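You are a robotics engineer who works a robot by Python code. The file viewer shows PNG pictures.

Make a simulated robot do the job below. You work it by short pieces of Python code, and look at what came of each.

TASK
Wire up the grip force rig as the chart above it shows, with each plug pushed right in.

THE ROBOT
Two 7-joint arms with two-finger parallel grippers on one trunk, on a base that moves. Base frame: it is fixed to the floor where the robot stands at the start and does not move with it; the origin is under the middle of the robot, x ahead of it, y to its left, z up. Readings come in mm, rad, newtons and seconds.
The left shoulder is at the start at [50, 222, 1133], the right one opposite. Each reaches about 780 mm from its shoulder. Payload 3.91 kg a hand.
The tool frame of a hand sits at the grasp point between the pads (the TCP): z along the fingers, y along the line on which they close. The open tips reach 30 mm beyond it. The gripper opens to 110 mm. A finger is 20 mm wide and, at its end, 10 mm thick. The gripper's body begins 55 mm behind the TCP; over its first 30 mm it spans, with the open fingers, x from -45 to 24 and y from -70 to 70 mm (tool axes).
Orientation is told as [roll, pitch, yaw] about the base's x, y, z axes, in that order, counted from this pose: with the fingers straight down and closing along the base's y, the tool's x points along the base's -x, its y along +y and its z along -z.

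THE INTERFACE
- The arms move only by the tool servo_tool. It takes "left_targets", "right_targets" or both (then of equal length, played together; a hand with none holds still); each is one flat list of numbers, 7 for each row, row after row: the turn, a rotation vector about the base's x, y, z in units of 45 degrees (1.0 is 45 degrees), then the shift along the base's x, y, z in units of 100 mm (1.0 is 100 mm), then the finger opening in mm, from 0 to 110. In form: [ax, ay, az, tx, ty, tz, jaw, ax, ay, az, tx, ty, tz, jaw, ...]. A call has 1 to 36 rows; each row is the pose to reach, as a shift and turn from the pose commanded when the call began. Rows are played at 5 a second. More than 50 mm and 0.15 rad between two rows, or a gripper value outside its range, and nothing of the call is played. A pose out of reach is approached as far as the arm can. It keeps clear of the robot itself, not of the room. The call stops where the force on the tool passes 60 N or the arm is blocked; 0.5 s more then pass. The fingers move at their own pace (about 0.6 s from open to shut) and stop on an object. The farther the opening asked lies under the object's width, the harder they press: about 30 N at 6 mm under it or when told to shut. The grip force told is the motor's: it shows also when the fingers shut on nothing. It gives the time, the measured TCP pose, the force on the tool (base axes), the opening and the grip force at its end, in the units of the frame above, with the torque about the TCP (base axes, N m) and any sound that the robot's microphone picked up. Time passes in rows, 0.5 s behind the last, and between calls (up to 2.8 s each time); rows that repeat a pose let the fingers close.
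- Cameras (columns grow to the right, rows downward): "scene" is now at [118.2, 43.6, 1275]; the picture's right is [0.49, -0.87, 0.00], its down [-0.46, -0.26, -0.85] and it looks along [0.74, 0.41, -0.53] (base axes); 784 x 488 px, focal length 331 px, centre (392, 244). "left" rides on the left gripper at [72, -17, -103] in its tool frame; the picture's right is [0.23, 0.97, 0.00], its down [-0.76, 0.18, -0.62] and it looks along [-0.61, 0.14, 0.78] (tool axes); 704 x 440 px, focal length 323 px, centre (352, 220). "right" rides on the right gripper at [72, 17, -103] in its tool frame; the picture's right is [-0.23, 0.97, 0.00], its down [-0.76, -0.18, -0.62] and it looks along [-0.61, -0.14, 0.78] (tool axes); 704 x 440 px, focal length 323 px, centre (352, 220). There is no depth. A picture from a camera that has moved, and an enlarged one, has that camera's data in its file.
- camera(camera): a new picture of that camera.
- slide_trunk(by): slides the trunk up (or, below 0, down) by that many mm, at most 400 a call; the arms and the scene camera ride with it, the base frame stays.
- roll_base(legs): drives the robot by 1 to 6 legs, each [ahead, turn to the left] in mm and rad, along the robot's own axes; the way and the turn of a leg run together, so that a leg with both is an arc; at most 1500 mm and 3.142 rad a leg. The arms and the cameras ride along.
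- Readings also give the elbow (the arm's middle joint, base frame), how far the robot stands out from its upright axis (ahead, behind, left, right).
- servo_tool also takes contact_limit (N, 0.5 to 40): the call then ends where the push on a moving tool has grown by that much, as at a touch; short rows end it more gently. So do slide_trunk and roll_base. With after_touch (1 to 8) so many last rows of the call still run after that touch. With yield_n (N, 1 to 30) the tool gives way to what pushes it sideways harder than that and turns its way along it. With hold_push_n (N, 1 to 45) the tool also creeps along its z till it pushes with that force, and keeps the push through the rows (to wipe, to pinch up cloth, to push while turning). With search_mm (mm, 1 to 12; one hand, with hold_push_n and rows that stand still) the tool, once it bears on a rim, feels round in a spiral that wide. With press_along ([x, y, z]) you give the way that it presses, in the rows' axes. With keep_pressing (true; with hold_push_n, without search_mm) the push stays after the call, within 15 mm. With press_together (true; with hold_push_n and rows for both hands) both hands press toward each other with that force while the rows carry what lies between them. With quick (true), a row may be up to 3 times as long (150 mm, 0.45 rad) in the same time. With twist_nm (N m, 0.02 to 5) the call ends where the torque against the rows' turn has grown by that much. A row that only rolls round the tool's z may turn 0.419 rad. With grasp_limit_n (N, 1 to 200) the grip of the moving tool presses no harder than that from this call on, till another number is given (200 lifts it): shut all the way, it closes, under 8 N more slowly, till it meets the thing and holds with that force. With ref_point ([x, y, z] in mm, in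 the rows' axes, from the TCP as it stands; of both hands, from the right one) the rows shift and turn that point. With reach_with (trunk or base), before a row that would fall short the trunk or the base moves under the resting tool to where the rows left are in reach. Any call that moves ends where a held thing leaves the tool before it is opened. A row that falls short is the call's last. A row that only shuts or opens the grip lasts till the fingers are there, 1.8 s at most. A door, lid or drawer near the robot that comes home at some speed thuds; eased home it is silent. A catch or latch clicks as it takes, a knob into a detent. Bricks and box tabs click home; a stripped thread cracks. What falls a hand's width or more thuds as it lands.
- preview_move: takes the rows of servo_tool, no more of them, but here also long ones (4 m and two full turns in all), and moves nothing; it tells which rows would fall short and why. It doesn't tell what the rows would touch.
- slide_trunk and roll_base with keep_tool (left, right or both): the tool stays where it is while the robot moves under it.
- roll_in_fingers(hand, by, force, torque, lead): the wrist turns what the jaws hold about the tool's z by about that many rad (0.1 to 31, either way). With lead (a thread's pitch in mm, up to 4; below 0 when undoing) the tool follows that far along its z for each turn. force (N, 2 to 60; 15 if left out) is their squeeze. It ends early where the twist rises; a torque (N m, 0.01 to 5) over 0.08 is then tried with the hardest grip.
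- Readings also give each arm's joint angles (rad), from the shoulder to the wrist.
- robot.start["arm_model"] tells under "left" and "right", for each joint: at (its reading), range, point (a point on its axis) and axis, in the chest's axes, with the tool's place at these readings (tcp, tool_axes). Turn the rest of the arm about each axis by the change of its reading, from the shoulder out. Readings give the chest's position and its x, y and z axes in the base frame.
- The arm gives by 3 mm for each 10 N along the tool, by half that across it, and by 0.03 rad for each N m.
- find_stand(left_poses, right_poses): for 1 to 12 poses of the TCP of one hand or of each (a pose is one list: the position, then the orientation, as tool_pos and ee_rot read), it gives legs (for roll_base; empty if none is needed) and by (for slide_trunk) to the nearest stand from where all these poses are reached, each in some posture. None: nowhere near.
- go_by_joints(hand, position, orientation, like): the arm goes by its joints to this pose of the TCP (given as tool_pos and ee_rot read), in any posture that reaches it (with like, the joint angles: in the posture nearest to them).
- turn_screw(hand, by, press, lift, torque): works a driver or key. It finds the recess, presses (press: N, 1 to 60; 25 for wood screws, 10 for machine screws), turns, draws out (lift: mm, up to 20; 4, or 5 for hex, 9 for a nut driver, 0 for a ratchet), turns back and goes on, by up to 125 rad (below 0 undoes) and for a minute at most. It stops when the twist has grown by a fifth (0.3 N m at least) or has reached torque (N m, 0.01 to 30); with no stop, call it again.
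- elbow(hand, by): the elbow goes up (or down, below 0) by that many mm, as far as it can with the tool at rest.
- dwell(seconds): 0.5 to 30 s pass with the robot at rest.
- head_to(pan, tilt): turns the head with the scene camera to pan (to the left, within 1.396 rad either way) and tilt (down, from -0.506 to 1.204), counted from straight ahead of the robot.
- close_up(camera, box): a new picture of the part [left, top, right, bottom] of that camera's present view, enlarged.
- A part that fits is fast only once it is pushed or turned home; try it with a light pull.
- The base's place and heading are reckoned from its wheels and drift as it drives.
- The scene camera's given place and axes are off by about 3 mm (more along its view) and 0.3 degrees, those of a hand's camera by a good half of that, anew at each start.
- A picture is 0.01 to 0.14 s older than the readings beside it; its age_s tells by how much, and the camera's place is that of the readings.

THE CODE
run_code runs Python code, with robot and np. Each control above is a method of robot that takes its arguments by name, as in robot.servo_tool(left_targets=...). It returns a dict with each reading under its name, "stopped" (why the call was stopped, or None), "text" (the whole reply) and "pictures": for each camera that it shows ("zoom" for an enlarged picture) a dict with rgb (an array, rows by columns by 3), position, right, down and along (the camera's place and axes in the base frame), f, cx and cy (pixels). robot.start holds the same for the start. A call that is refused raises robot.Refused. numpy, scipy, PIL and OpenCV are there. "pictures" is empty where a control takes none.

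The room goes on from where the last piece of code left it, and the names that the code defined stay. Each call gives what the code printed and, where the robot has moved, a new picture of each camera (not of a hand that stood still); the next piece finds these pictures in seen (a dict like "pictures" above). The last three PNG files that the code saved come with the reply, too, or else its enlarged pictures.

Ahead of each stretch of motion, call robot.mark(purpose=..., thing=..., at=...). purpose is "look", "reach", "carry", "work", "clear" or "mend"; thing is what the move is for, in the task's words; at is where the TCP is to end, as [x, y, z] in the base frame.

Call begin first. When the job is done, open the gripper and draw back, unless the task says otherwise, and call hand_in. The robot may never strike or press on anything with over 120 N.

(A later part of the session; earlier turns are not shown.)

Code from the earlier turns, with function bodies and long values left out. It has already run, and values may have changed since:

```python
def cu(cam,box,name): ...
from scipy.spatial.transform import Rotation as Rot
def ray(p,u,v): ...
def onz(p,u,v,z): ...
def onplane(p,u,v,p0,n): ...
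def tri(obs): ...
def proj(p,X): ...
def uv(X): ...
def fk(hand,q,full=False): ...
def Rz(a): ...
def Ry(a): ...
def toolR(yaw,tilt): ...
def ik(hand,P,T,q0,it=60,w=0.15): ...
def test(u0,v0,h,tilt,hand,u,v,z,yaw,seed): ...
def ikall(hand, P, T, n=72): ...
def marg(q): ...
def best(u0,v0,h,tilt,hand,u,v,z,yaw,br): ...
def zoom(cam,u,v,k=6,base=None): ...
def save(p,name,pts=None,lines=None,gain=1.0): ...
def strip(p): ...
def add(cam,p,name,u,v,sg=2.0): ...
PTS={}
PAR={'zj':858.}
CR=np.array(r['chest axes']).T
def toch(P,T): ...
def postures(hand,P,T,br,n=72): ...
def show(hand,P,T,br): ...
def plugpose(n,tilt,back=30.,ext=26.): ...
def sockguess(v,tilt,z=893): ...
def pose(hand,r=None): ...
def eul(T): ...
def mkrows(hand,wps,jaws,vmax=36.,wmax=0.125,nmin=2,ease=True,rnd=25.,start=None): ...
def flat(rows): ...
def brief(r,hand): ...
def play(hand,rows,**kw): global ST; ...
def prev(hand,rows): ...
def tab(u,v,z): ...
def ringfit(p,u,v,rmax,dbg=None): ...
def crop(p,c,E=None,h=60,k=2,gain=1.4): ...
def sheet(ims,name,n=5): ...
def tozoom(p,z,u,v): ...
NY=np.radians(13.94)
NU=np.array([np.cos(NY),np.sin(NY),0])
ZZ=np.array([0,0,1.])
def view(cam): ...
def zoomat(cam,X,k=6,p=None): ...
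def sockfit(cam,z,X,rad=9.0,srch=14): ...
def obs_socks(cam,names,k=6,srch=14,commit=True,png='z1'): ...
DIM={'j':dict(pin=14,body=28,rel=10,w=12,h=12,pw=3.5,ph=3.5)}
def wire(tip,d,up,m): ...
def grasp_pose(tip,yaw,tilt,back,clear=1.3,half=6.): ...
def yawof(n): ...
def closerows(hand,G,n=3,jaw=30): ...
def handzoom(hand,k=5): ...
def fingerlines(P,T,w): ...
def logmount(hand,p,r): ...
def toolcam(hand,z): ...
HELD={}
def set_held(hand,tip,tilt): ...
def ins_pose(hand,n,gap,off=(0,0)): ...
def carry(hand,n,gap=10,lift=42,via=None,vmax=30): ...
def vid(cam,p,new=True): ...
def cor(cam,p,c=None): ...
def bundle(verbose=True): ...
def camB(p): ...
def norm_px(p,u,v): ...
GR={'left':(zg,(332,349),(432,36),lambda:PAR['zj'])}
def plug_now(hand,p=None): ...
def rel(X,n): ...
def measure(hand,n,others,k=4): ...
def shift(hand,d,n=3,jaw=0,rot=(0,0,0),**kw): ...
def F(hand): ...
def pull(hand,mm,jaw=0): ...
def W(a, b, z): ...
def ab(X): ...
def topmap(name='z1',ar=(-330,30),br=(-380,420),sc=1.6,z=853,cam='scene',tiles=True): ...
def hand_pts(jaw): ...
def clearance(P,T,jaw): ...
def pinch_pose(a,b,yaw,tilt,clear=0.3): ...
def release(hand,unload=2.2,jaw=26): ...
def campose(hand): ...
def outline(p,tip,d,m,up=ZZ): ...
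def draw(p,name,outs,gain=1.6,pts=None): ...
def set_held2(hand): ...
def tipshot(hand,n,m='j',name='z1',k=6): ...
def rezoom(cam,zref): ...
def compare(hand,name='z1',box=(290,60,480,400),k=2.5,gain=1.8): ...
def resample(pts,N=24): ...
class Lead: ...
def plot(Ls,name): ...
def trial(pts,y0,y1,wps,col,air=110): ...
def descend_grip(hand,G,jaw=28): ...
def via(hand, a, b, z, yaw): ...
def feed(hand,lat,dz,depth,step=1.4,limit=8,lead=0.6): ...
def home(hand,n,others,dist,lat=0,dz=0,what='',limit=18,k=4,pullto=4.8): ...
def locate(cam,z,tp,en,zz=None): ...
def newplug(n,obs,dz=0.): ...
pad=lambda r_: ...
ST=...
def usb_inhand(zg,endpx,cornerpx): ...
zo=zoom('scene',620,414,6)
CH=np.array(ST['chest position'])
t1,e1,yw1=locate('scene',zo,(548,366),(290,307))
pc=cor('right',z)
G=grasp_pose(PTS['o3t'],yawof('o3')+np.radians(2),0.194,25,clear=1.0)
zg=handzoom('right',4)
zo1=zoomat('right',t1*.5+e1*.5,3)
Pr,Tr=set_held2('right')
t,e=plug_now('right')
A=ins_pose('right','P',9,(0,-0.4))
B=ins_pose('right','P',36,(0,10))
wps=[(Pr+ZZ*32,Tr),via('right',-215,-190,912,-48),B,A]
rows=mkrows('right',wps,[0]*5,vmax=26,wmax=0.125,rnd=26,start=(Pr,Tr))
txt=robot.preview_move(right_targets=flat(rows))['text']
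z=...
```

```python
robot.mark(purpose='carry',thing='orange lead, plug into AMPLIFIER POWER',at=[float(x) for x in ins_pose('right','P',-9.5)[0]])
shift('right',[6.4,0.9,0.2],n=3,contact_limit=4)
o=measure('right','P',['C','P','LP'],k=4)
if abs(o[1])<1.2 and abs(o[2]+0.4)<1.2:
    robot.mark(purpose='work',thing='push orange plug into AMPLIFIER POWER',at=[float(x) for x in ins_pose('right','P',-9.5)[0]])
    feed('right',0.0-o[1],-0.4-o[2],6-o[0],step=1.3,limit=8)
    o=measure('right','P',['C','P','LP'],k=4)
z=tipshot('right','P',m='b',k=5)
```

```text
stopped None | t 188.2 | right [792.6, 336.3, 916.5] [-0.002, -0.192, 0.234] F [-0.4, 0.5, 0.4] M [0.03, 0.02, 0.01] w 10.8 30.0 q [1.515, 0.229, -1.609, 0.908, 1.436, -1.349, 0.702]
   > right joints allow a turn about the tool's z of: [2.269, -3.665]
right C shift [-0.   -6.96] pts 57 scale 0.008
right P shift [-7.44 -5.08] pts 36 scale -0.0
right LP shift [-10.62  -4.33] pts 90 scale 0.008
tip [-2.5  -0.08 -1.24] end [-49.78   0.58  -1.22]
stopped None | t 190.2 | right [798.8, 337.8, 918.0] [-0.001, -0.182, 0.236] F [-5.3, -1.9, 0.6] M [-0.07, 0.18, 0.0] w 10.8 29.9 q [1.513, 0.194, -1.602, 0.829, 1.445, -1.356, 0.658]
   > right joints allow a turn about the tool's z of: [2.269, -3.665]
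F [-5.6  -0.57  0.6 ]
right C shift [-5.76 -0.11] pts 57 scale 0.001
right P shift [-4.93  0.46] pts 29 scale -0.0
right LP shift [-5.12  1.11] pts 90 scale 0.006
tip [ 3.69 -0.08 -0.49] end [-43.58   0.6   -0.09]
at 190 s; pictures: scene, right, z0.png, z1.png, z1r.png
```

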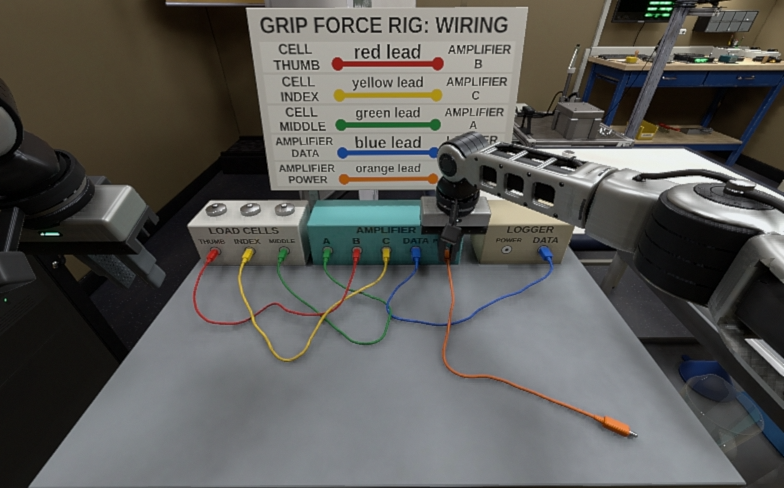

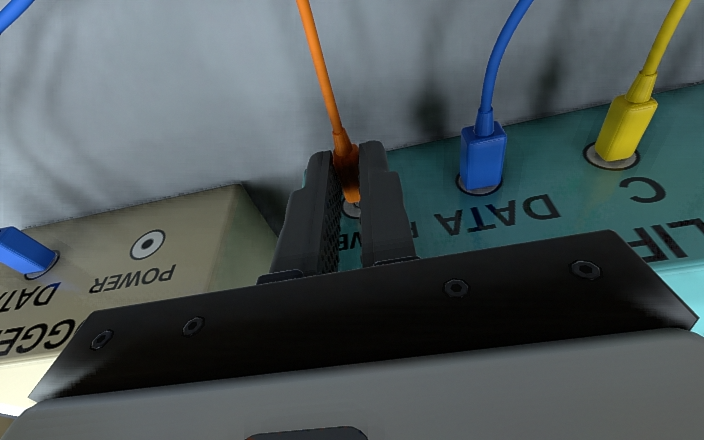

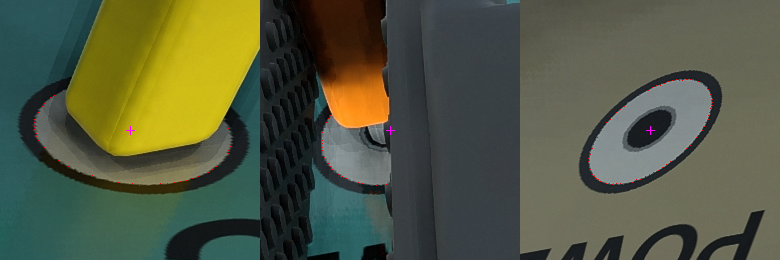

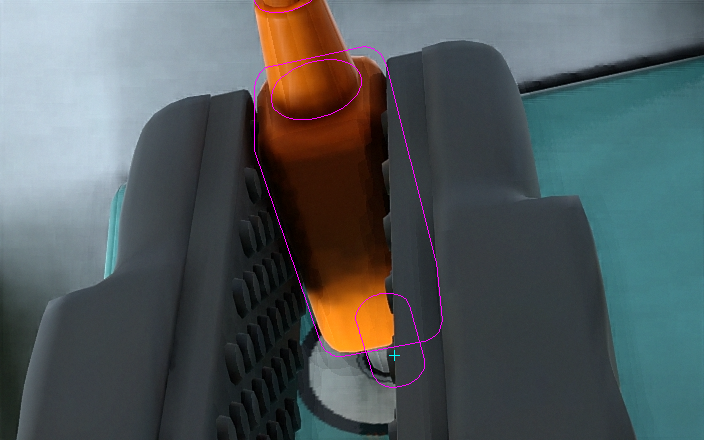

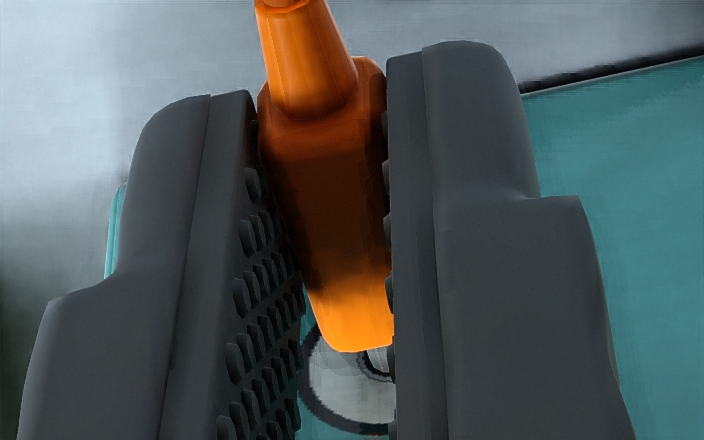

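```python
o=home('right','P',['C','LP'],8.8,-0.1,0,'orange plug in AMPLIFIER POWER',pullto=5.5)
z=tipshot('right','P',m='b',k=5)
zo=zoom('scene',615,425,6);save(zo,'z2',gain=1.3)
```

```text
stopped None | t 191.7 | right [804.4, 338.8, 916.7] [-0.002, -0.174, 0.238] F [-13.4, -5.7, 0.6] M [-0.1, 0.3, -0.02] w 10.8 30.0 q [1.51, 0.152, -1.593, 0.74, 1.454, -1.363, 0.606]
   > right joints allow a turn about the tool's z of: [2.443, -3.491]
   > heard: snap
F [-14.38  -2.3    0.6 ]
right C shift [-6.66  6.35] pts 57 scale 0.001
right LP shift [-4.85  9.14] pts 89 scale 0.006
tip [ 9.37 -0.14 -0.53] end [-37.9    0.47   0.33]
stopped None | t 192.7 | right [804.9, 339.2, 919.2] [0.002, -0.197, 0.237] F [4.3, 2.1, -1.1] M [0.11, -0.06, 0.05] w 10.8 30.2 q [1.511, 0.19, -1.595, 0.817, 1.435, -1.344, 0.648]
   > right joints allow a turn about the tool's z of: [2.269, -3.665]
F [ 4.58  0.36 -1.06]
right C shift [-8.01  4.78] pts 59 scale 0.0
right LP shift [-5.14  2.16] pts 90 scale 0.003
tip [ 9.35 -0.24 -0.36] end [-37.92   0.36  -0.65]
at 193 s; pictures: scene, right, z1.png, z1r.png, z2.png
```

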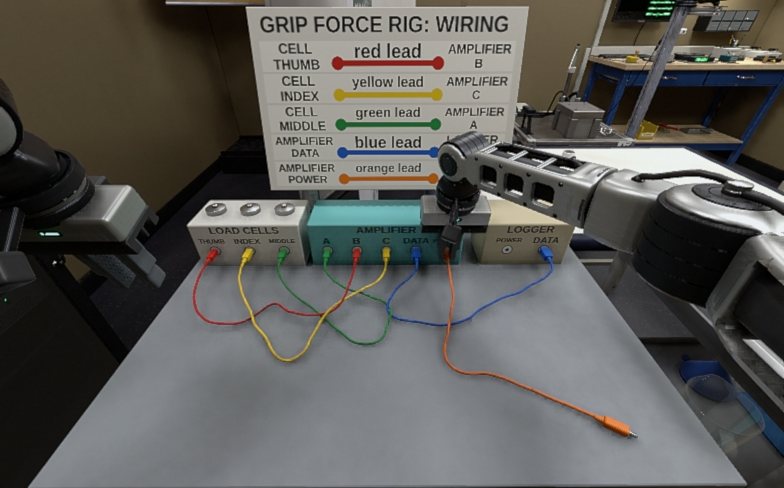

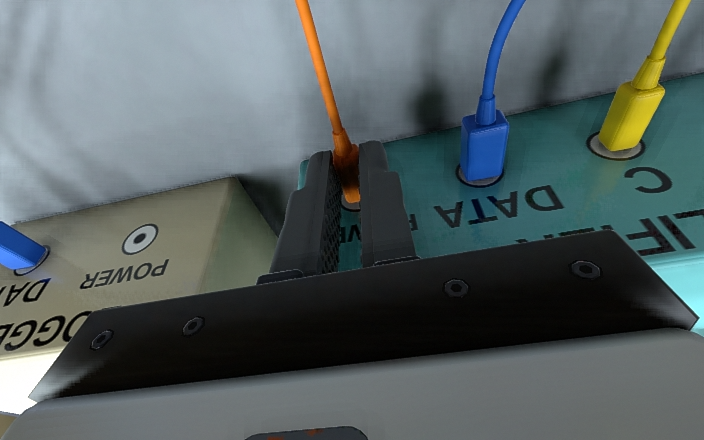

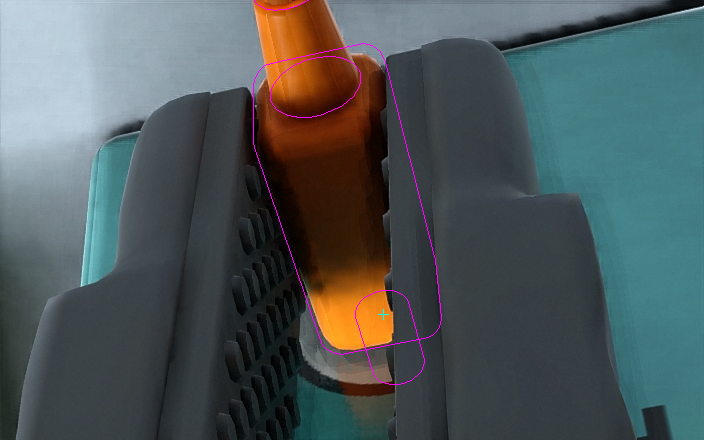

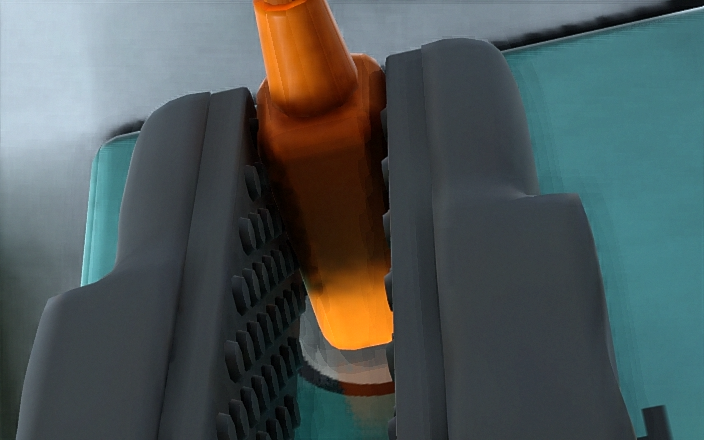

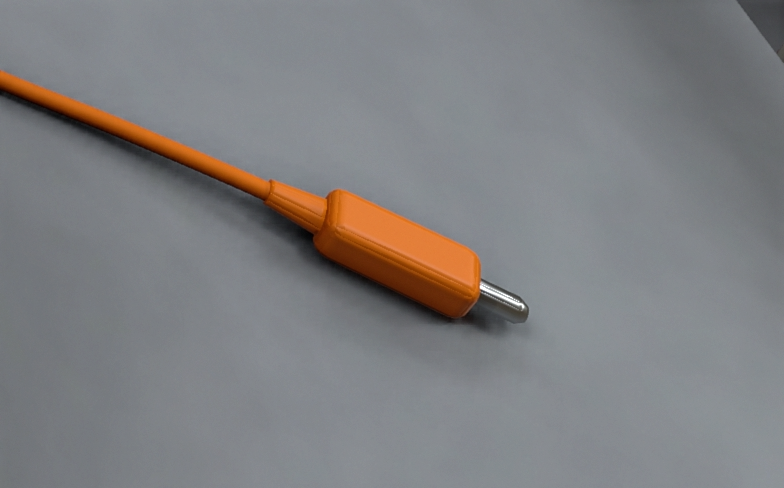

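```python
t,e,yw=locate('scene',zo,(525,314),(269,192))
c=t-(t-e)/np.linalg.norm(t-e)*23.5
Pr,Tr=campose('right')
for hy in(-102,-106,-110,-114):
  for tl in(0.1,0.16):
    y_=NY+np.radians(hy);dd=np.array([np.cos(y_),np.sin(y_),0])
    Gq=grasp_pose(c+dd*23.5,y_,tl,25,clear=1.0)
    Q=ikall('right',*toch(*Gq),n=144);Q=Q[Q[:,5]<0];m=marg(Q);q=Q[m.argmax()]
    wps=[(Pr+[0,0,44]-NU*14,Tr),(Gq[0]+[0,0,50],Gq[1]),(Gq[0],Gq[1])]
    rows=mkrows('right',wps,[26,30,30,30],vmax=30,wmax=0.135,rnd=26,start=(Pr,Tr))
    HELD['t']=dict(tip=Gq[1].T@(c+dd*23.5-Gq[0]),tilt=tl);I=ins_pose('t','LP',-9.5)
    print(hy,tl,round(m.max(),2),ab(CR@fk('right',q,True)[2][3]+CH).round(0),'LP',round(marg(postures('right',*I,-1)).max(),2),np.round(clearance(*I,26),1),robot.preview_move(right_targets=flat(rows))['text'][:150])
```

```text
tip [-336.65 -306.27  856.29] len 46.5 yaw -122.2
-102 0.1 0.24 [-492. -494. 1047.] LP 0.66 [ 5.1 34.4] every row is in reach
-102 0.16 0.19 [-479. -489. 1053.] LP 0.71 [ 5.1 34.4] every row is in reach
-106 0.1 0.18 [-494. -490. 1037.] LP 0.66 [ 5.1 34.4] every row is in reach
-106 0.16 0.14 [-480. -487. 1043.] LP 0.71 [ 5.1 34.4] every row is in reach
-110 0.1 0.13 [-495. -487. 1027.] LP 0.66 [ 5.1 34.4] every row is in reach
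-110 0.16 0.09 [-483. -480. 1023.] LP 0.71 [ 5.1 34.4] every row is in reach
-114 0.1 0.09 [-498. -479. 1007.] LP 0.66 [ 5.1 34.4] every row is in reach
-114 0.16 0.05 [-484. -476. 1013.] LP 0.71 [ 5.1 34.4] every row is in reach
at 193 s; pictures: scene
```

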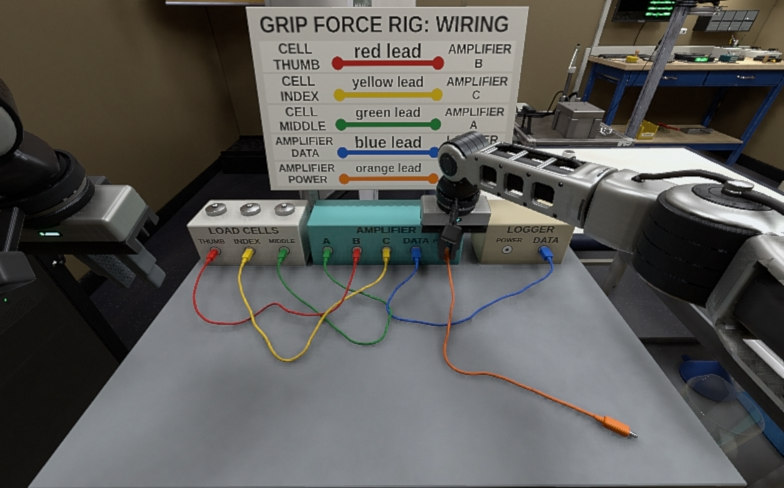

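```python
y_=NY+np.radians(-107);dd=np.array([np.cos(y_),np.sin(y_),0])
G=grasp_pose(c+dd*23.5,y_,0.1,24.5,clear=1.0)
wps=[(Pr+[0,0,44]-NU*14,Tr),(G[0]+[0,0,58],G[1]),(G[0]+[0,0,8],G[1])]
rows=mkrows('right',wps,[26,32,32,32],vmax=30,wmax=0.135,rnd=26,start=(Pr,Tr))
robot.mark(purpose='clear',thing='orange plug in AMPLIFIER POWER',at=[float(x) for x in Pr])
release('right',1.9,jaw=26)
robot.mark(purpose='reach',thing='orange lead, second plug',at=[float(x) for x in G[0]])
play('right',rows);print(ab(np.array(ST['right_elbow'])))
z=handzoom('right',3);pc=cor('right',z);draw(pc,'z1',outline(pc,t,t-e,DIM['b']),gain=1.1)
Pr,Tr=campose('right');print(Pr-G[0],np.round(eul(Tr),4).tolist(),np.round(eul(G[1]),4).tolist())
```

```text
stopped None | t 193.4 | right [804.8, 339.0, 919.2] [0.003, -0.19, 0.236] F [0.5, 0.1, 0.8] M [0.0, 0.03, -0.03] w 26.0 0.1 q [1.51, 0.18, -1.592, 0.796, 1.44, -1.351, 0.635]
   > right joints allow a turn about the tool's z of: [2.269, -3.491]
stopped None | t 197.7 | right [551.9, 104.9, 889.3] [-0.004, -0.094, -1.62] F [-0.2, -1.0, -0.2] M [-0.02, 0.01, -0.01] w 31.7 0.0 q [1.421, 1.206, -1.658, 2.236, 1.37, -1.518, 2.908]
   > right joints allow a turn about the tool's z of: [0.0, -5.934]
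[-480.49 -502.14 1125.6 ]
[-3.12 -0.4   7.61] [-0.0061, -0.0957, -1.6201] [0.0, -0.1, -1.6242]
at 198 s; pictures: scene, right, z1.png
```

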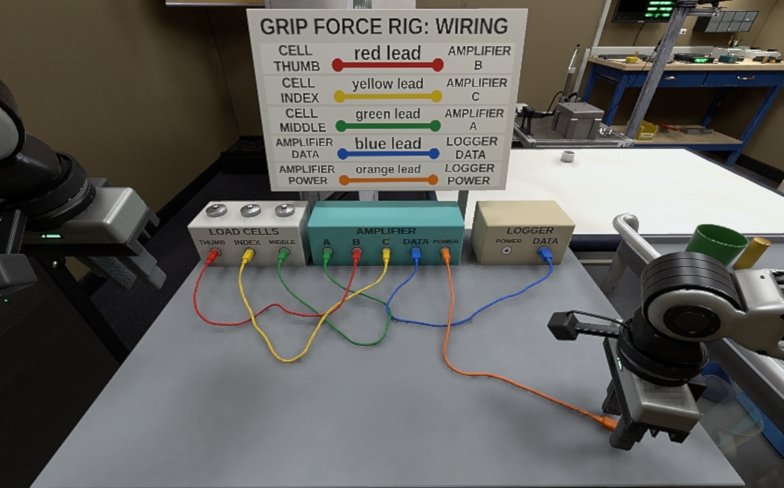

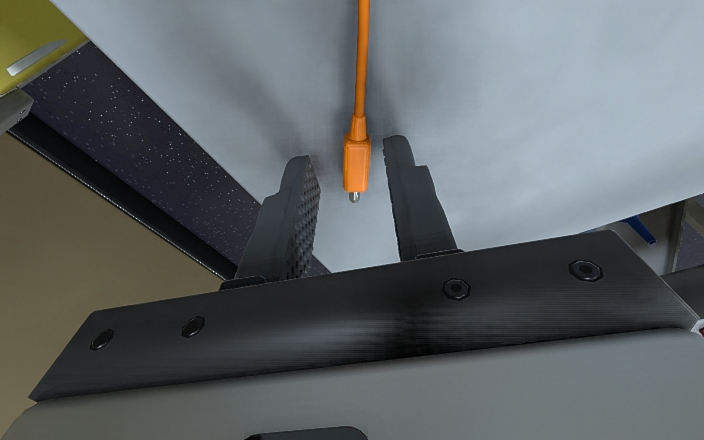

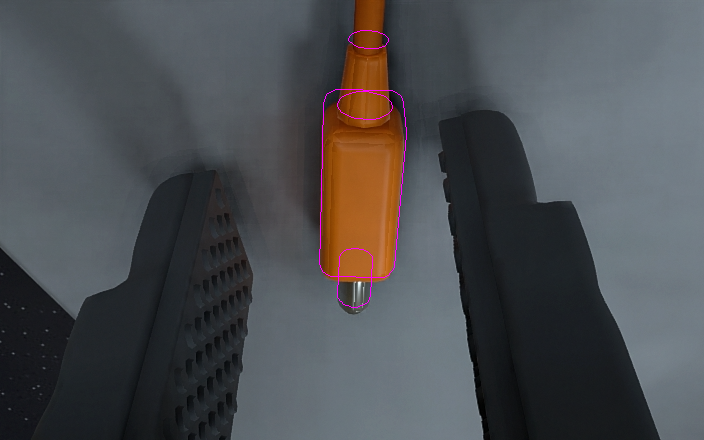

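```python
newplug('o5',[('scene',zo,(525,314),(269,192)),('right',z,(353,308),(367,48))])
c=PTS['o5e']+(PTS['o5t']-PTS['o5e'])/np.linalg.norm(PTS['o5t']-PTS['o5e'])*24
G=grasp_pose(c+dd*23.5,y_,0.096,25,clear=1.0)
descend_grip('right',G,jaw=32)
zg=handzoom('right',4);save(zg,'z1',gain=1.2)
```

```text
o5 [-336.78 -306.51  856.36] 46.8 -122.0
to go [ 2.66 -0.27 -7.26]
stopped None | t 198.6 | right [556.0, 103.6, 882.7] [-0.007, -0.092, -1.62] F [0.1, 0.0, -0.1] M [0.01, 0.0, 0.01] w 31.7 0.0 q [1.407, 1.197, -1.663, 2.217, 1.354, -1.503, 2.897]
   > right joints allow a turn about the tool's z of: [0.0, -5.934]
stopped None | t 199.2 | right [556.0, 103.5, 882.7] [-0.007, -0.092, -1.62] F [0.1, 0.1, -0.1] M [0.03, 0.04, 0.01] w 10.9 29.6 q [1.407, 1.199, -1.663, 2.217, 1.354, -1.503, 2.897]
   > right joints allow a turn about the tool's z of: [0.0, -5.934]
at 199 s; pictures: scene, right, z1.png
```

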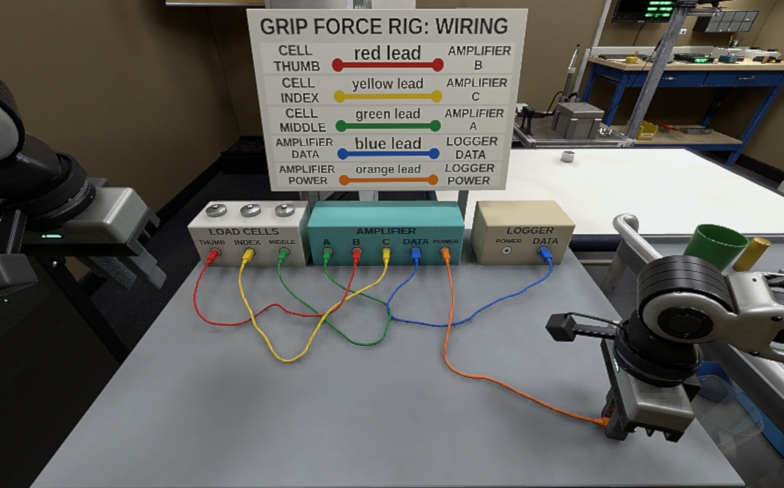

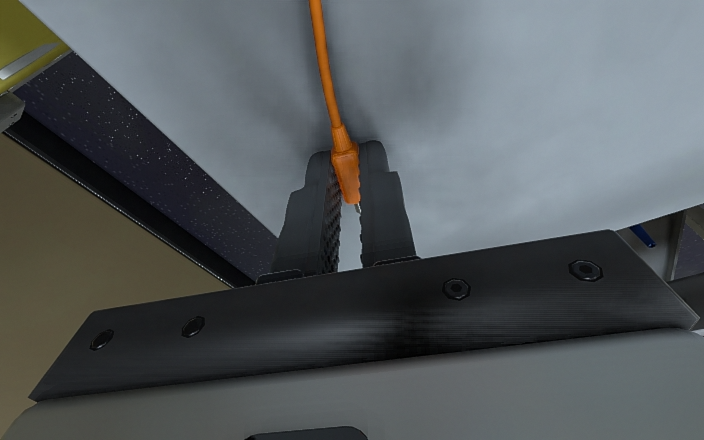

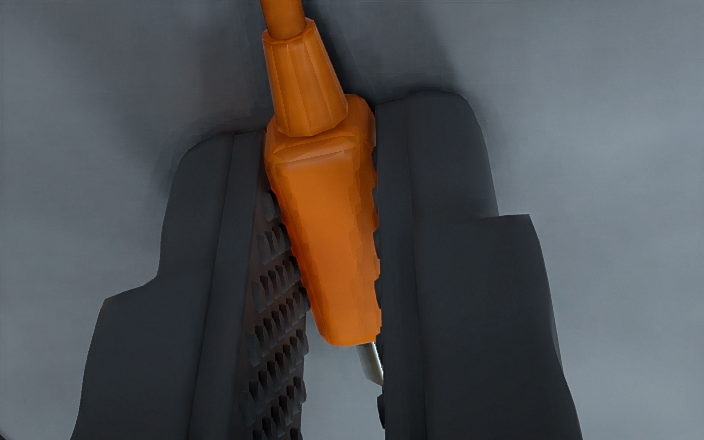

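```python
GR['right']=(zg,(386,374),(289,31),lambda:PAR['zj'])
Pr,Tr=set_held2('right');t,e=plug_now('right');print(np.linalg.norm(t-e))
draw(cor('right',zg),'z2',outline(cor('right',zg),t,t-e,DIM['b']),gain=1.2)
A=ins_pose('right','LP',9,(0,-0.4));B=ins_pose('right','LP',36,(0,12))
wps=[(Pr+ZZ*34,Tr),via('right',-215,-255,920,-48),B,A]
rows=mkrows('right',wps,[0]*5,vmax=26,wmax=0.125,rnd=26,start=(Pr,Tr));print(len(rows))
cl=clearance(*ins_pose('right','LP',-9.5),26)
print(min(clearance(Pr+r_[3:6]*100,Rot.from_rotvec(r_[:3]*np.pi/4).as_matrix()@Tr,12)[0] for r_ in rows),cl)
txt=robot.preview_move(right_targets=flat(rows))['text'];print(txt)
if 'every row is in reach' in txt and cl[0]>1.5:
    robot.mark(purpose='carry',thing='orange lead, plug for LOGGER POWER',at=[float(x) for x in A[0]])
    play('right',rows)
    o=measure('right','LP',['P','LP','LD'],k=4)
    z=tipshot('right','LP',m='b',k=4)
```

```text
{'tip': array([-25.06,   0.09,  28.23]), 'tilt': 0.09267891776844328} end [22.45  0.29 23.81]
47.71701141795418
19
23.758100990978278 (5.317487203749501, 34.40084969226814)
every row is in reach
stopped None | t 203.5 | right [822.7, 220.0, 917.8] [0.001, -0.093, 0.242] F [-0.5, 0.1, -1.0] M [-0.01, 0.0, 0.01] w 10.9 30.2 q [1.499, 0.426, -1.559, 0.852, 1.497, -1.428, 0.428]
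   > right joints allow a turn about the tool's z of: [2.443, -3.316]
right P shift [4.59 0.57] pts 59 scale 0.001
right LP shift [ 5.44 -0.3 ] pts 41 scale -0.003
right LD shift [ 6.78 -0.79] pts 42 scale 0.001
tip [-7.27  2.03  1.49] end [-54.99   2.36   1.47]
at 203 s; pictures: scene, right, z0.png, z1.png, z1r.png
```

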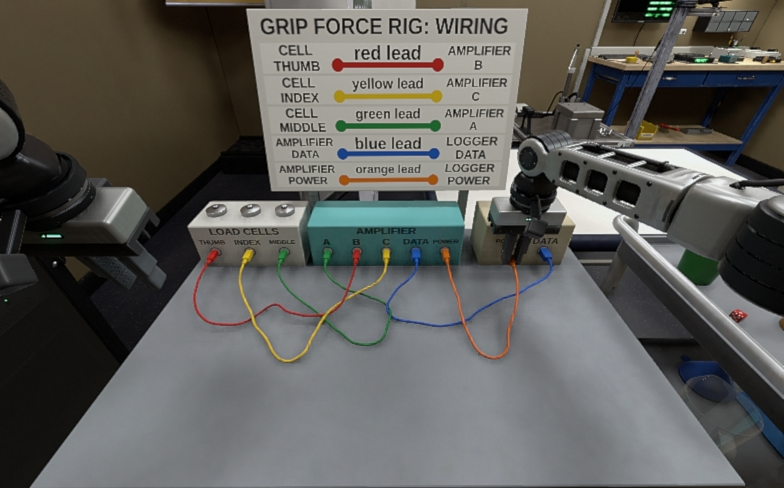

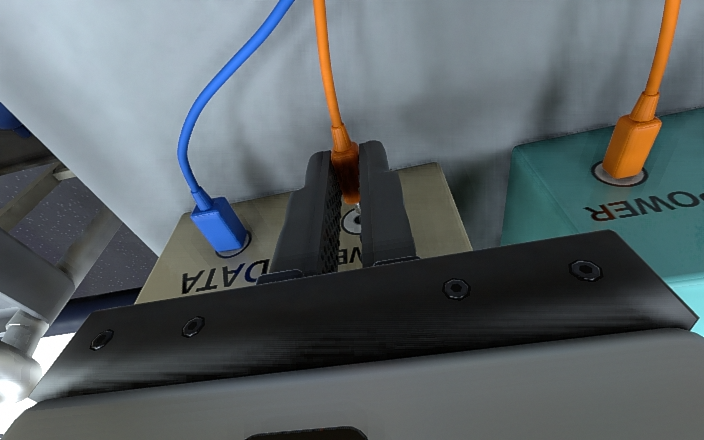

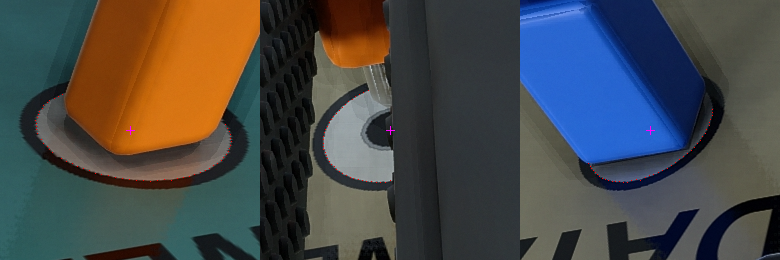

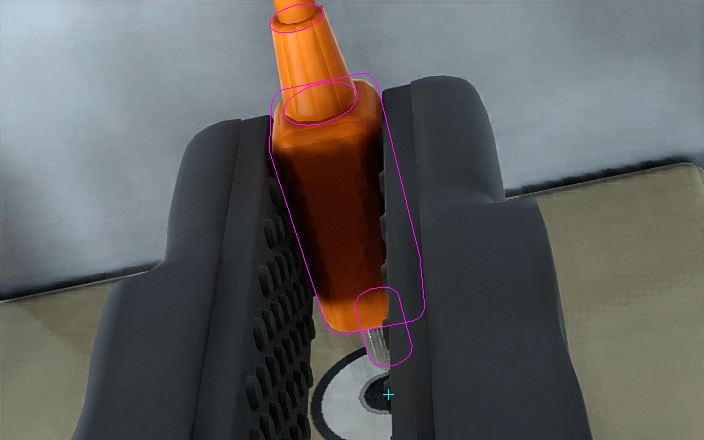

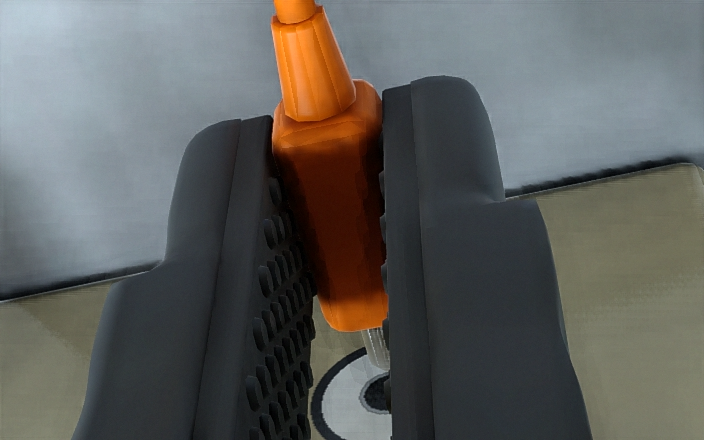

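```python
Pr,Tr=campose('right')
robot.mark(purpose='carry',thing='orange plug to LOGGER POWER',at=[float(x) for x in (Pr+NU*4.2)])
shift('right',[4.2,-2.0,-1.9],n=3,contact_limit=4)
o=measure('right','LP',['P','LP','LD'],k=4)
print(o, F('right'))
```

```text
stopped None | t 204.5 | right [826.6, 216.0, 915.1] [0.0, -0.092, 0.24] F [0.1, -0.2, 0.0] M [-0.02, 0.04, 0.03] w 10.9 30.2 q [1.494, 0.408, -1.557, 0.805, 1.497, -1.424, 0.4]
   > right joints allow a turn about the tool's z of: [2.618, -3.316]
right P shift [ 8.92 -0.42] pts 60 scale 0.006
right LP shift [ 6.24 -0.06] pts 34 scale 0.0
right LD shift [ 5.64 -0.01] pts 41 scale 0.006
tip [-2.8  -0.94 -0.6 ] end [-50.51  -0.55  -0.6 ]
[-2.8  -0.94 -0.6 ] [ 0.05 -0.22  0.  ]
at 205 s; pictures: scene, right, z0.png
```

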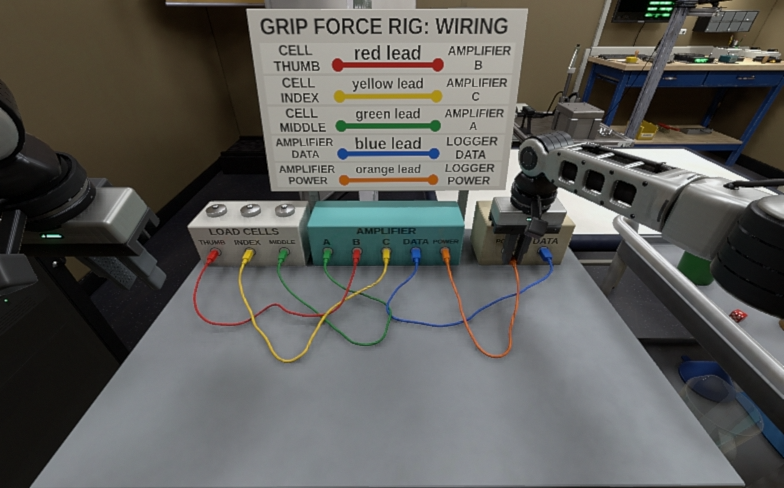

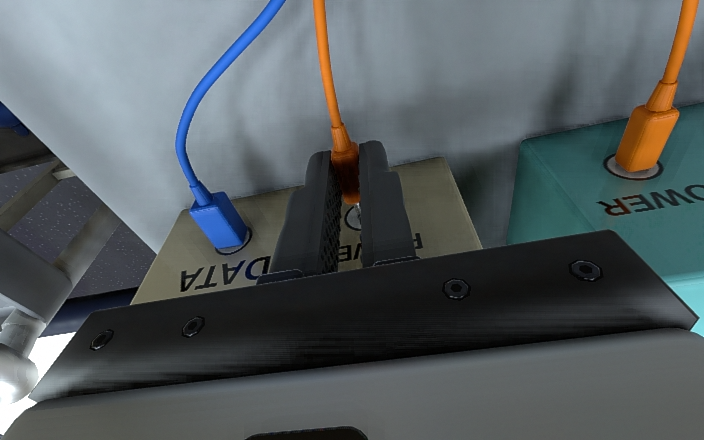

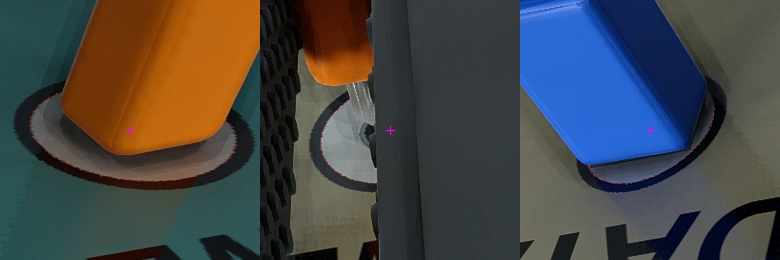

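```python
Pr,Tr=campose('right')
robot.mark(purpose='work',thing='orange plug into LOGGER POWER',at=[float(x) for x in (Pr+NU*(6-o[0]))])
feed('right',-0.1-o[1],-0.4-o[2],6-o[0],step=1.3,limit=8)
o=measure('right','LP',['P','LD'],k=4)
print(o,F('right'))
tipshot('right','LP',m='b',k=4)
```

```text
stopped None | t 206.5 | right [834.1, 219.1, 915.3] [0.002, -0.084, 0.237] F [-5.7, -1.4, -0.5] M [-0.06, 0.18, -0.02] w 10.9 29.7 q [1.494, 0.358, -1.55, 0.707, 1.501, -1.431, 0.351]
   > right joints allow a turn about the tool's z of: [2.618, -3.316]
F [-5.87  0.01 -0.5 ]
right P shift [ 4.82 -2.82] pts 59 scale -0.001
right LD shift [ 7.59 -3.84] pts 42 scale 0.004
tip [ 3.69  0.1  -1.34] end [-44.03   0.54  -1.04]
[ 3.69  0.1  -1.34] [-5.87  0.01 -0.5 ]
at 206 s; pictures: scene, right, z0.png, z1.png, z1r.png
```

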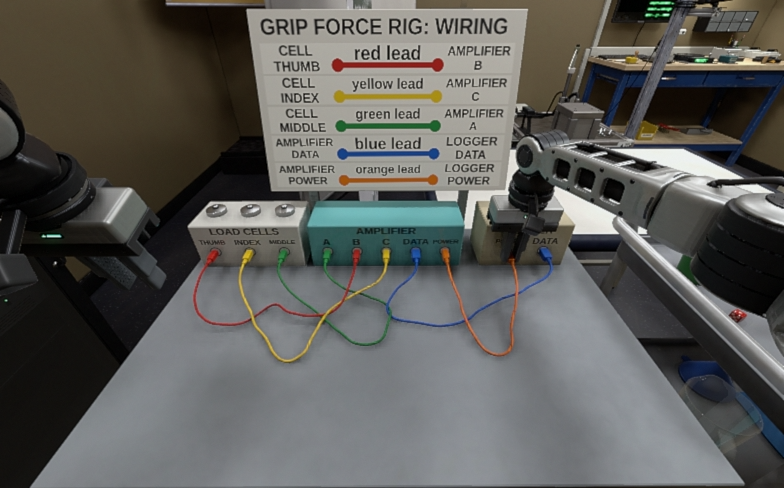

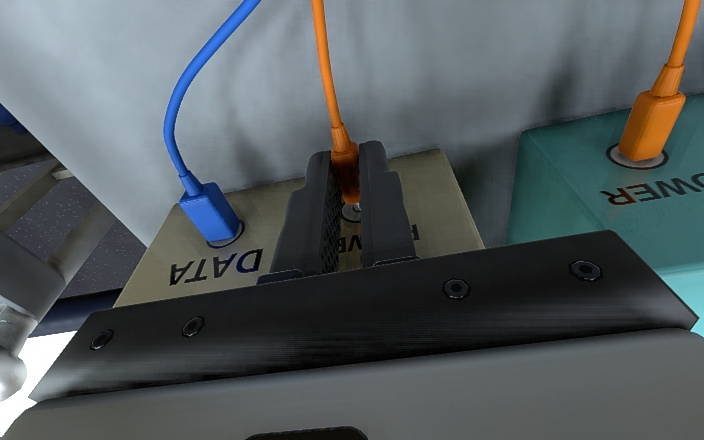

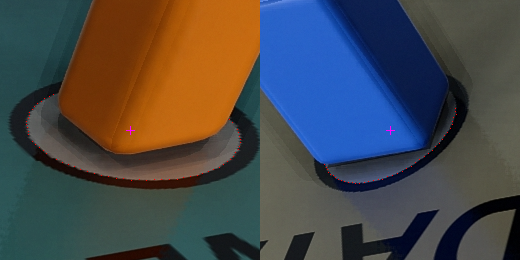

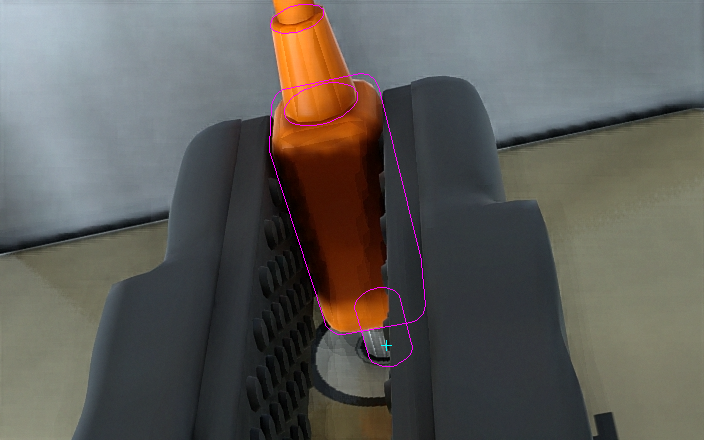

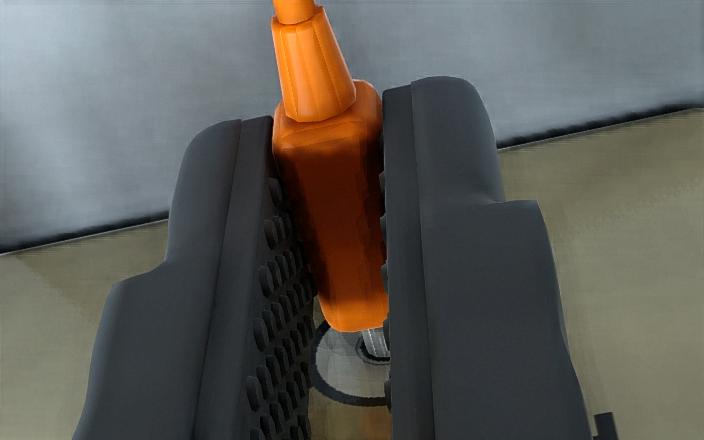

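```python
Pr,Tr=campose('right')
robot.mark(purpose='work',thing='press orange plug home in LOGGER POWER',at=[float(x) for x in (Pr+NU*6)])
o=home('right','LP',['P','LD'],8.8,0,0,'orange plug in LOGGER POWER',pullto=5.5)
print(o,F('right'))
tipshot('right','LP',m='b',k=4)
```

```text
stopped None | t 207.9 | right [840.0, 220.2, 915.1] [-0.003, -0.078, 0.239] F [-11.0, -3.7, 0.1] M [-0.12, 0.3, -0.01] w 10.9 30.2 q [1.492, 0.305, -1.545, 0.602, 1.503, -1.438, 0.298]
   > right joints allow a turn about the tool's z of: [2.618, -3.142]
   > heard: snap
F [-11.57  -0.94   0.1 ]
right P shift [-1.33  1.08] pts 58 scale -0.0
right LD shift [2.29 1.69] pts 42 scale -0.001
tip [ 9.55 -0.06 -1.35] end [-38.17   0.33  -0.58]
stopped None | t 208.9 | right [840.4, 220.8, 914.8] [0.0, -0.099, 0.237] F [6.2, 0.0, -1.4] M [-0.02, -0.11, -0.03] w 10.9 29.9 q [1.492, 0.349, -1.545, 0.688, 1.491, -1.419, 0.344]
   > right joints allow a turn about the tool's z of: [2.618, -3.316]
F [ 5.26 -1.39 -0.82]
right P shift [-6.08 -0.85] pts 57 scale 0.001
right LD shift [-4.99 -1.83] pts 41 scale 0.002
tip [ 9.42 -0.08 -1.22] end [-38.31   0.36  -1.44]
[ 9.42 -0.08 -1.22] [ 5.26 -1.39 -0.82]
at 209 s; pictures: scene, right, z0.png, z1.png, z1r.png
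```

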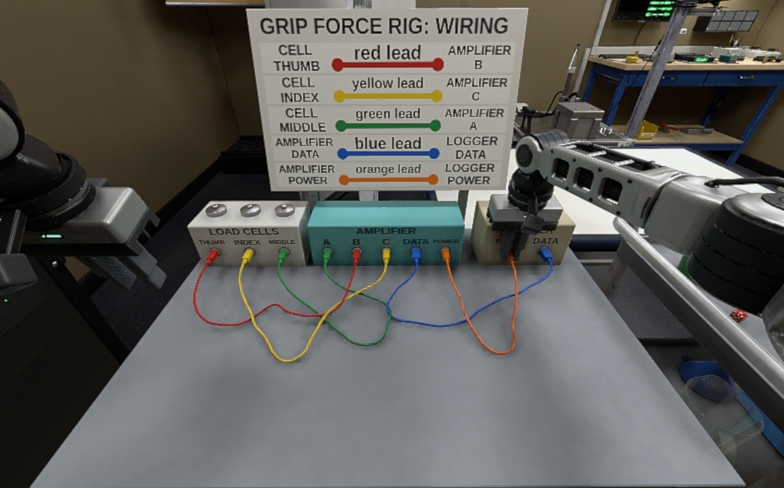

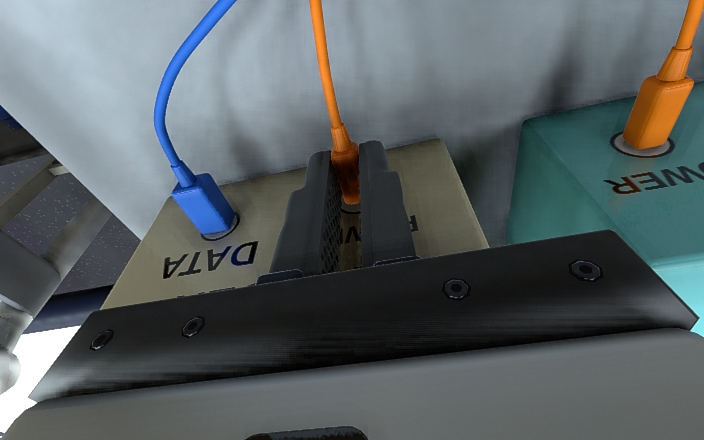

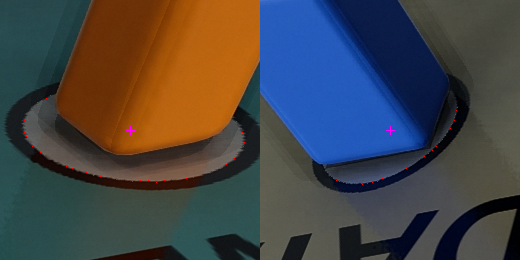

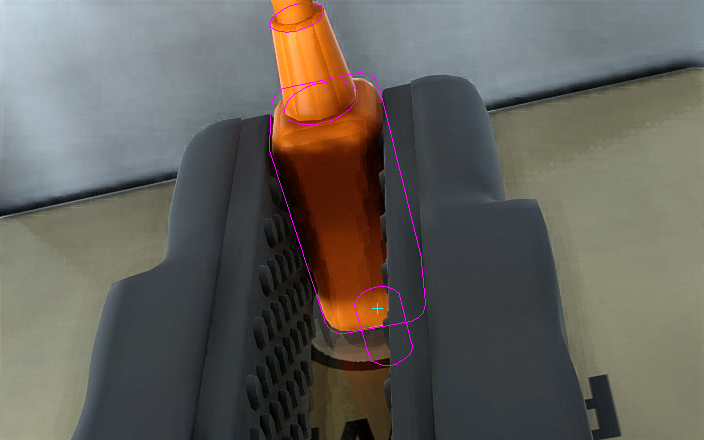

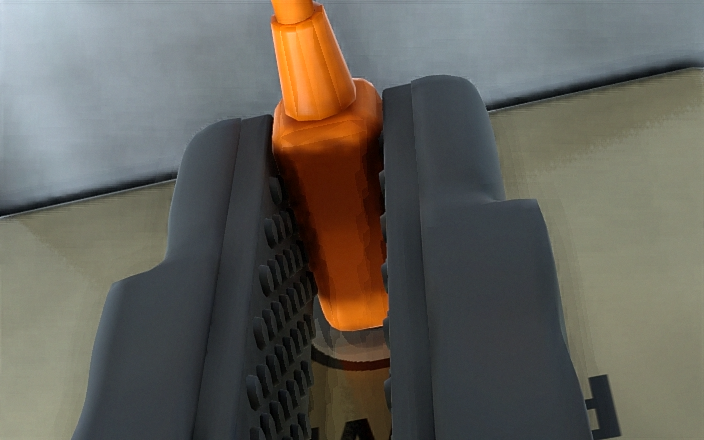

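```python
Pr,Tr=campose('right')
print(Pr,ab(Pr),W(-237,-275,1045))
rows=mkrows('right',[(Pr+[0,0,46]-NU*14,Tr),(W(-237,-275,1045),toolR(NY,0.3))],[26,26,40],vmax=32,rnd=40,start=(Pr,Tr))
print(np.round(np.array(rows).reshape(-1,7),2))
print(robot.preview_move(right_targets=[float(x) for x in np.array(rows).ravel()])['text'])
```

```text
[838.9  220.86 914.46] [ -18.25 -239.01  914.46] [ 635.26  133.23 1045.  ]
[[ 0.   -0.    0.   -0.03 -0.01  0.11 26.02]
 [ 0.   -0.    0.   -0.12 -0.04  0.33 26.21]
 [ 0.01 -0.02  0.   -0.32 -0.11  0.53 27.36]
 [ 0.01 -0.06  0.   -0.56 -0.22  0.65 29.12]
 [ 0.02 -0.09  0.   -0.81 -0.33  0.76 30.95]
 [ 0.03 -0.12  0.   -1.06 -0.44  0.87 32.78]
 [ 0.04 -0.15  0.   -1.3  -0.55  0.98 34.61]
 [ 0.04 -0.19  0.   -1.55 -0.66  1.09 36.44]
 [ 0.05 -0.22  0.01 -1.8  -0.77  1.2  38.26]
 [ 0.06 -0.24  0.01 -1.96 -0.84  1.27 39.45]
 [ 0.06 -0.25  0.01 -2.04 -0.88  1.31 40.  ]]
every row is in reach
at 209 s; pictures: scene
```

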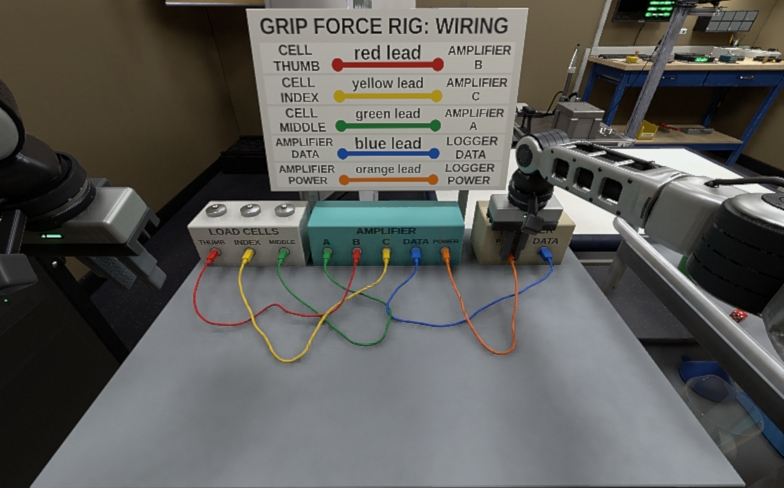

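```python
robot.mark(purpose='clear',thing='let go of the orange plug and draw back',at=[float(x) for x in W(-237,-275,1045)])
Pr,Tr=campose('right')
release('right',2.0,jaw=26)
print(F('right'))
rows=mkrows('right',[(Pr+[0,0,46]-NU*14,Tr),(W(-237,-275,1045),toolR(NY,0.3))],[26,26,40],vmax=32,rnd=40,start=(Pr,Tr))
play('right',rows)
print(ST['text'])
```

```text
stopped None | t 209.6 | right [840.2, 221.0, 914.7] [0.001, -0.09, 0.237] F [-0.6, -0.3, 0.2] M [-0.05, 0.03, -0.01] w 26.0 0.1 q [1.492, 0.335, -1.543, 0.661, 1.494, -1.426, 0.33]
   > right joints allow a turn about the tool's z of: [2.618, -3.316]
[-0.65 -0.15  0.2 ]
stopped None | t 212.2 | right [634.7, 134.1, 1044.7] [0.002, -0.298, 0.245] F [0.6, 0.0, -0.3] M [-0.02, 0.03, 0.01] w 40.7 0.0 q [1.77, 1.161, -1.478, 2.112, 1.541, -1.588, 0.944]
   > right joints allow a turn about the tool's z of: [1.92, -3.84]
clock: 212.2
left_tool_pos: [498.3, 675.7, 1045.7]
left_ee_rot: [0.006, -0.29, 0.246]
left_contact_force: [0.2, 0.4, -1.4]
left_ft_torque: [-0.01, -0.01, 0.01]
left_gripper_width: 24.8
left_grip_force: 0.0
left_joint angles: [2.267, 1.21, -2.049, 2.101, 1.639, -1.422, 0.862]
left_elbow: [197.6, 808.7, 1208.9]
right_tool_pos: [634.7, 134.1, 1044.7]
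right_ee_rot: [0.002, -0.298, 0.245]
right_contact_force: [0.6, 0.0, -0.3]
right_ft_torque: [-0.02, 0.03, 0.01]
right_gripper_width: 40.7
right_grip_force: 0.0
right_joint angles: [1.77, 1.161, -1.478, 2.112, 1.541, -1.588, 0.944]
right_elbow: [463.6, -135.4, 1167.0]
right joints allow a turn about the tool's z of: [1.92, -3.84]
trunk travel left (down, up): [-383.0, 99.0]
robot x, y, heading: [172.2, 288.2, 0.242]
stands out: [439.0, 293.0, 562.0, 550.0]
chest position: [169.9, 293.6, 1138.6]
chest axes: [[0.9715, 0.2369, 0.0001], [-0.2369, 0.9715, 0.0001], [0.0, -0.0001, 1.0]]
head pan, tilt: [-0.002, 0.62]
at 212 s; pictures: scene, right
```

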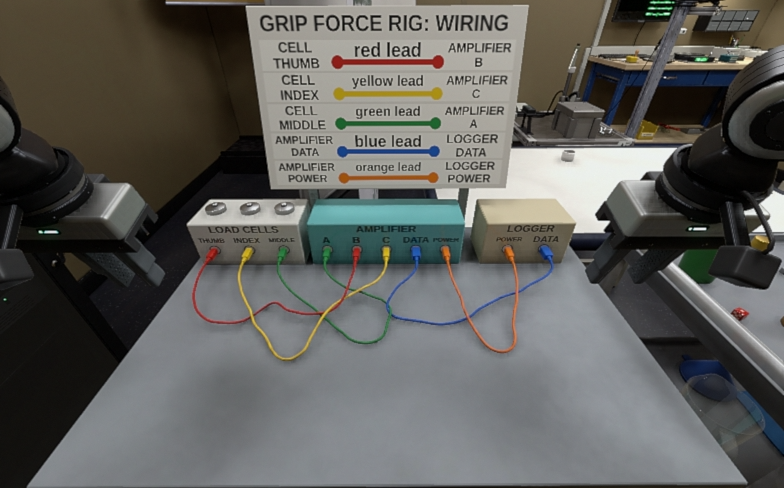

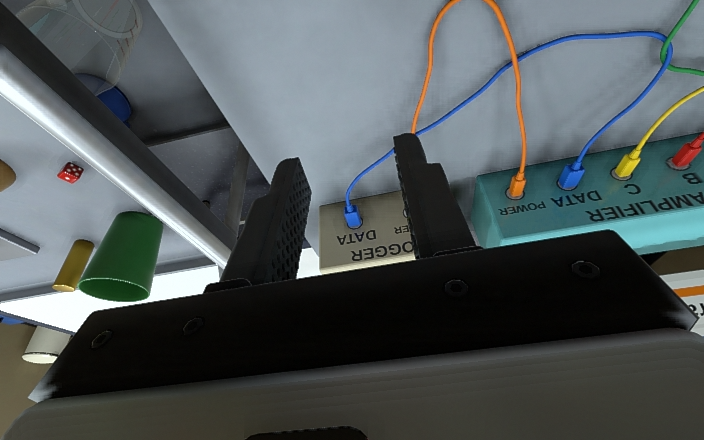

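```python
from PIL import Image
def cu(cam,box):
    r=robot.close_up(camera=cam,box=box);return r['pictures']['zoom']['rgb']
def sv(a,n,g=1.25):
    Image.fromarray(np.clip(a.astype(float)*g,0,255).astype(np.uint8)).save(n+'.png')
sv(cu('scene',[180,205,311,287]),'c1',1.1)
sv(cu('scene',[310,200,466,297]),'c2')
sv(cu('scene',[460,205,591,287]),'c3')
```

```text
at 212 s; pictures: c1.png, c2.png, c3.png
```

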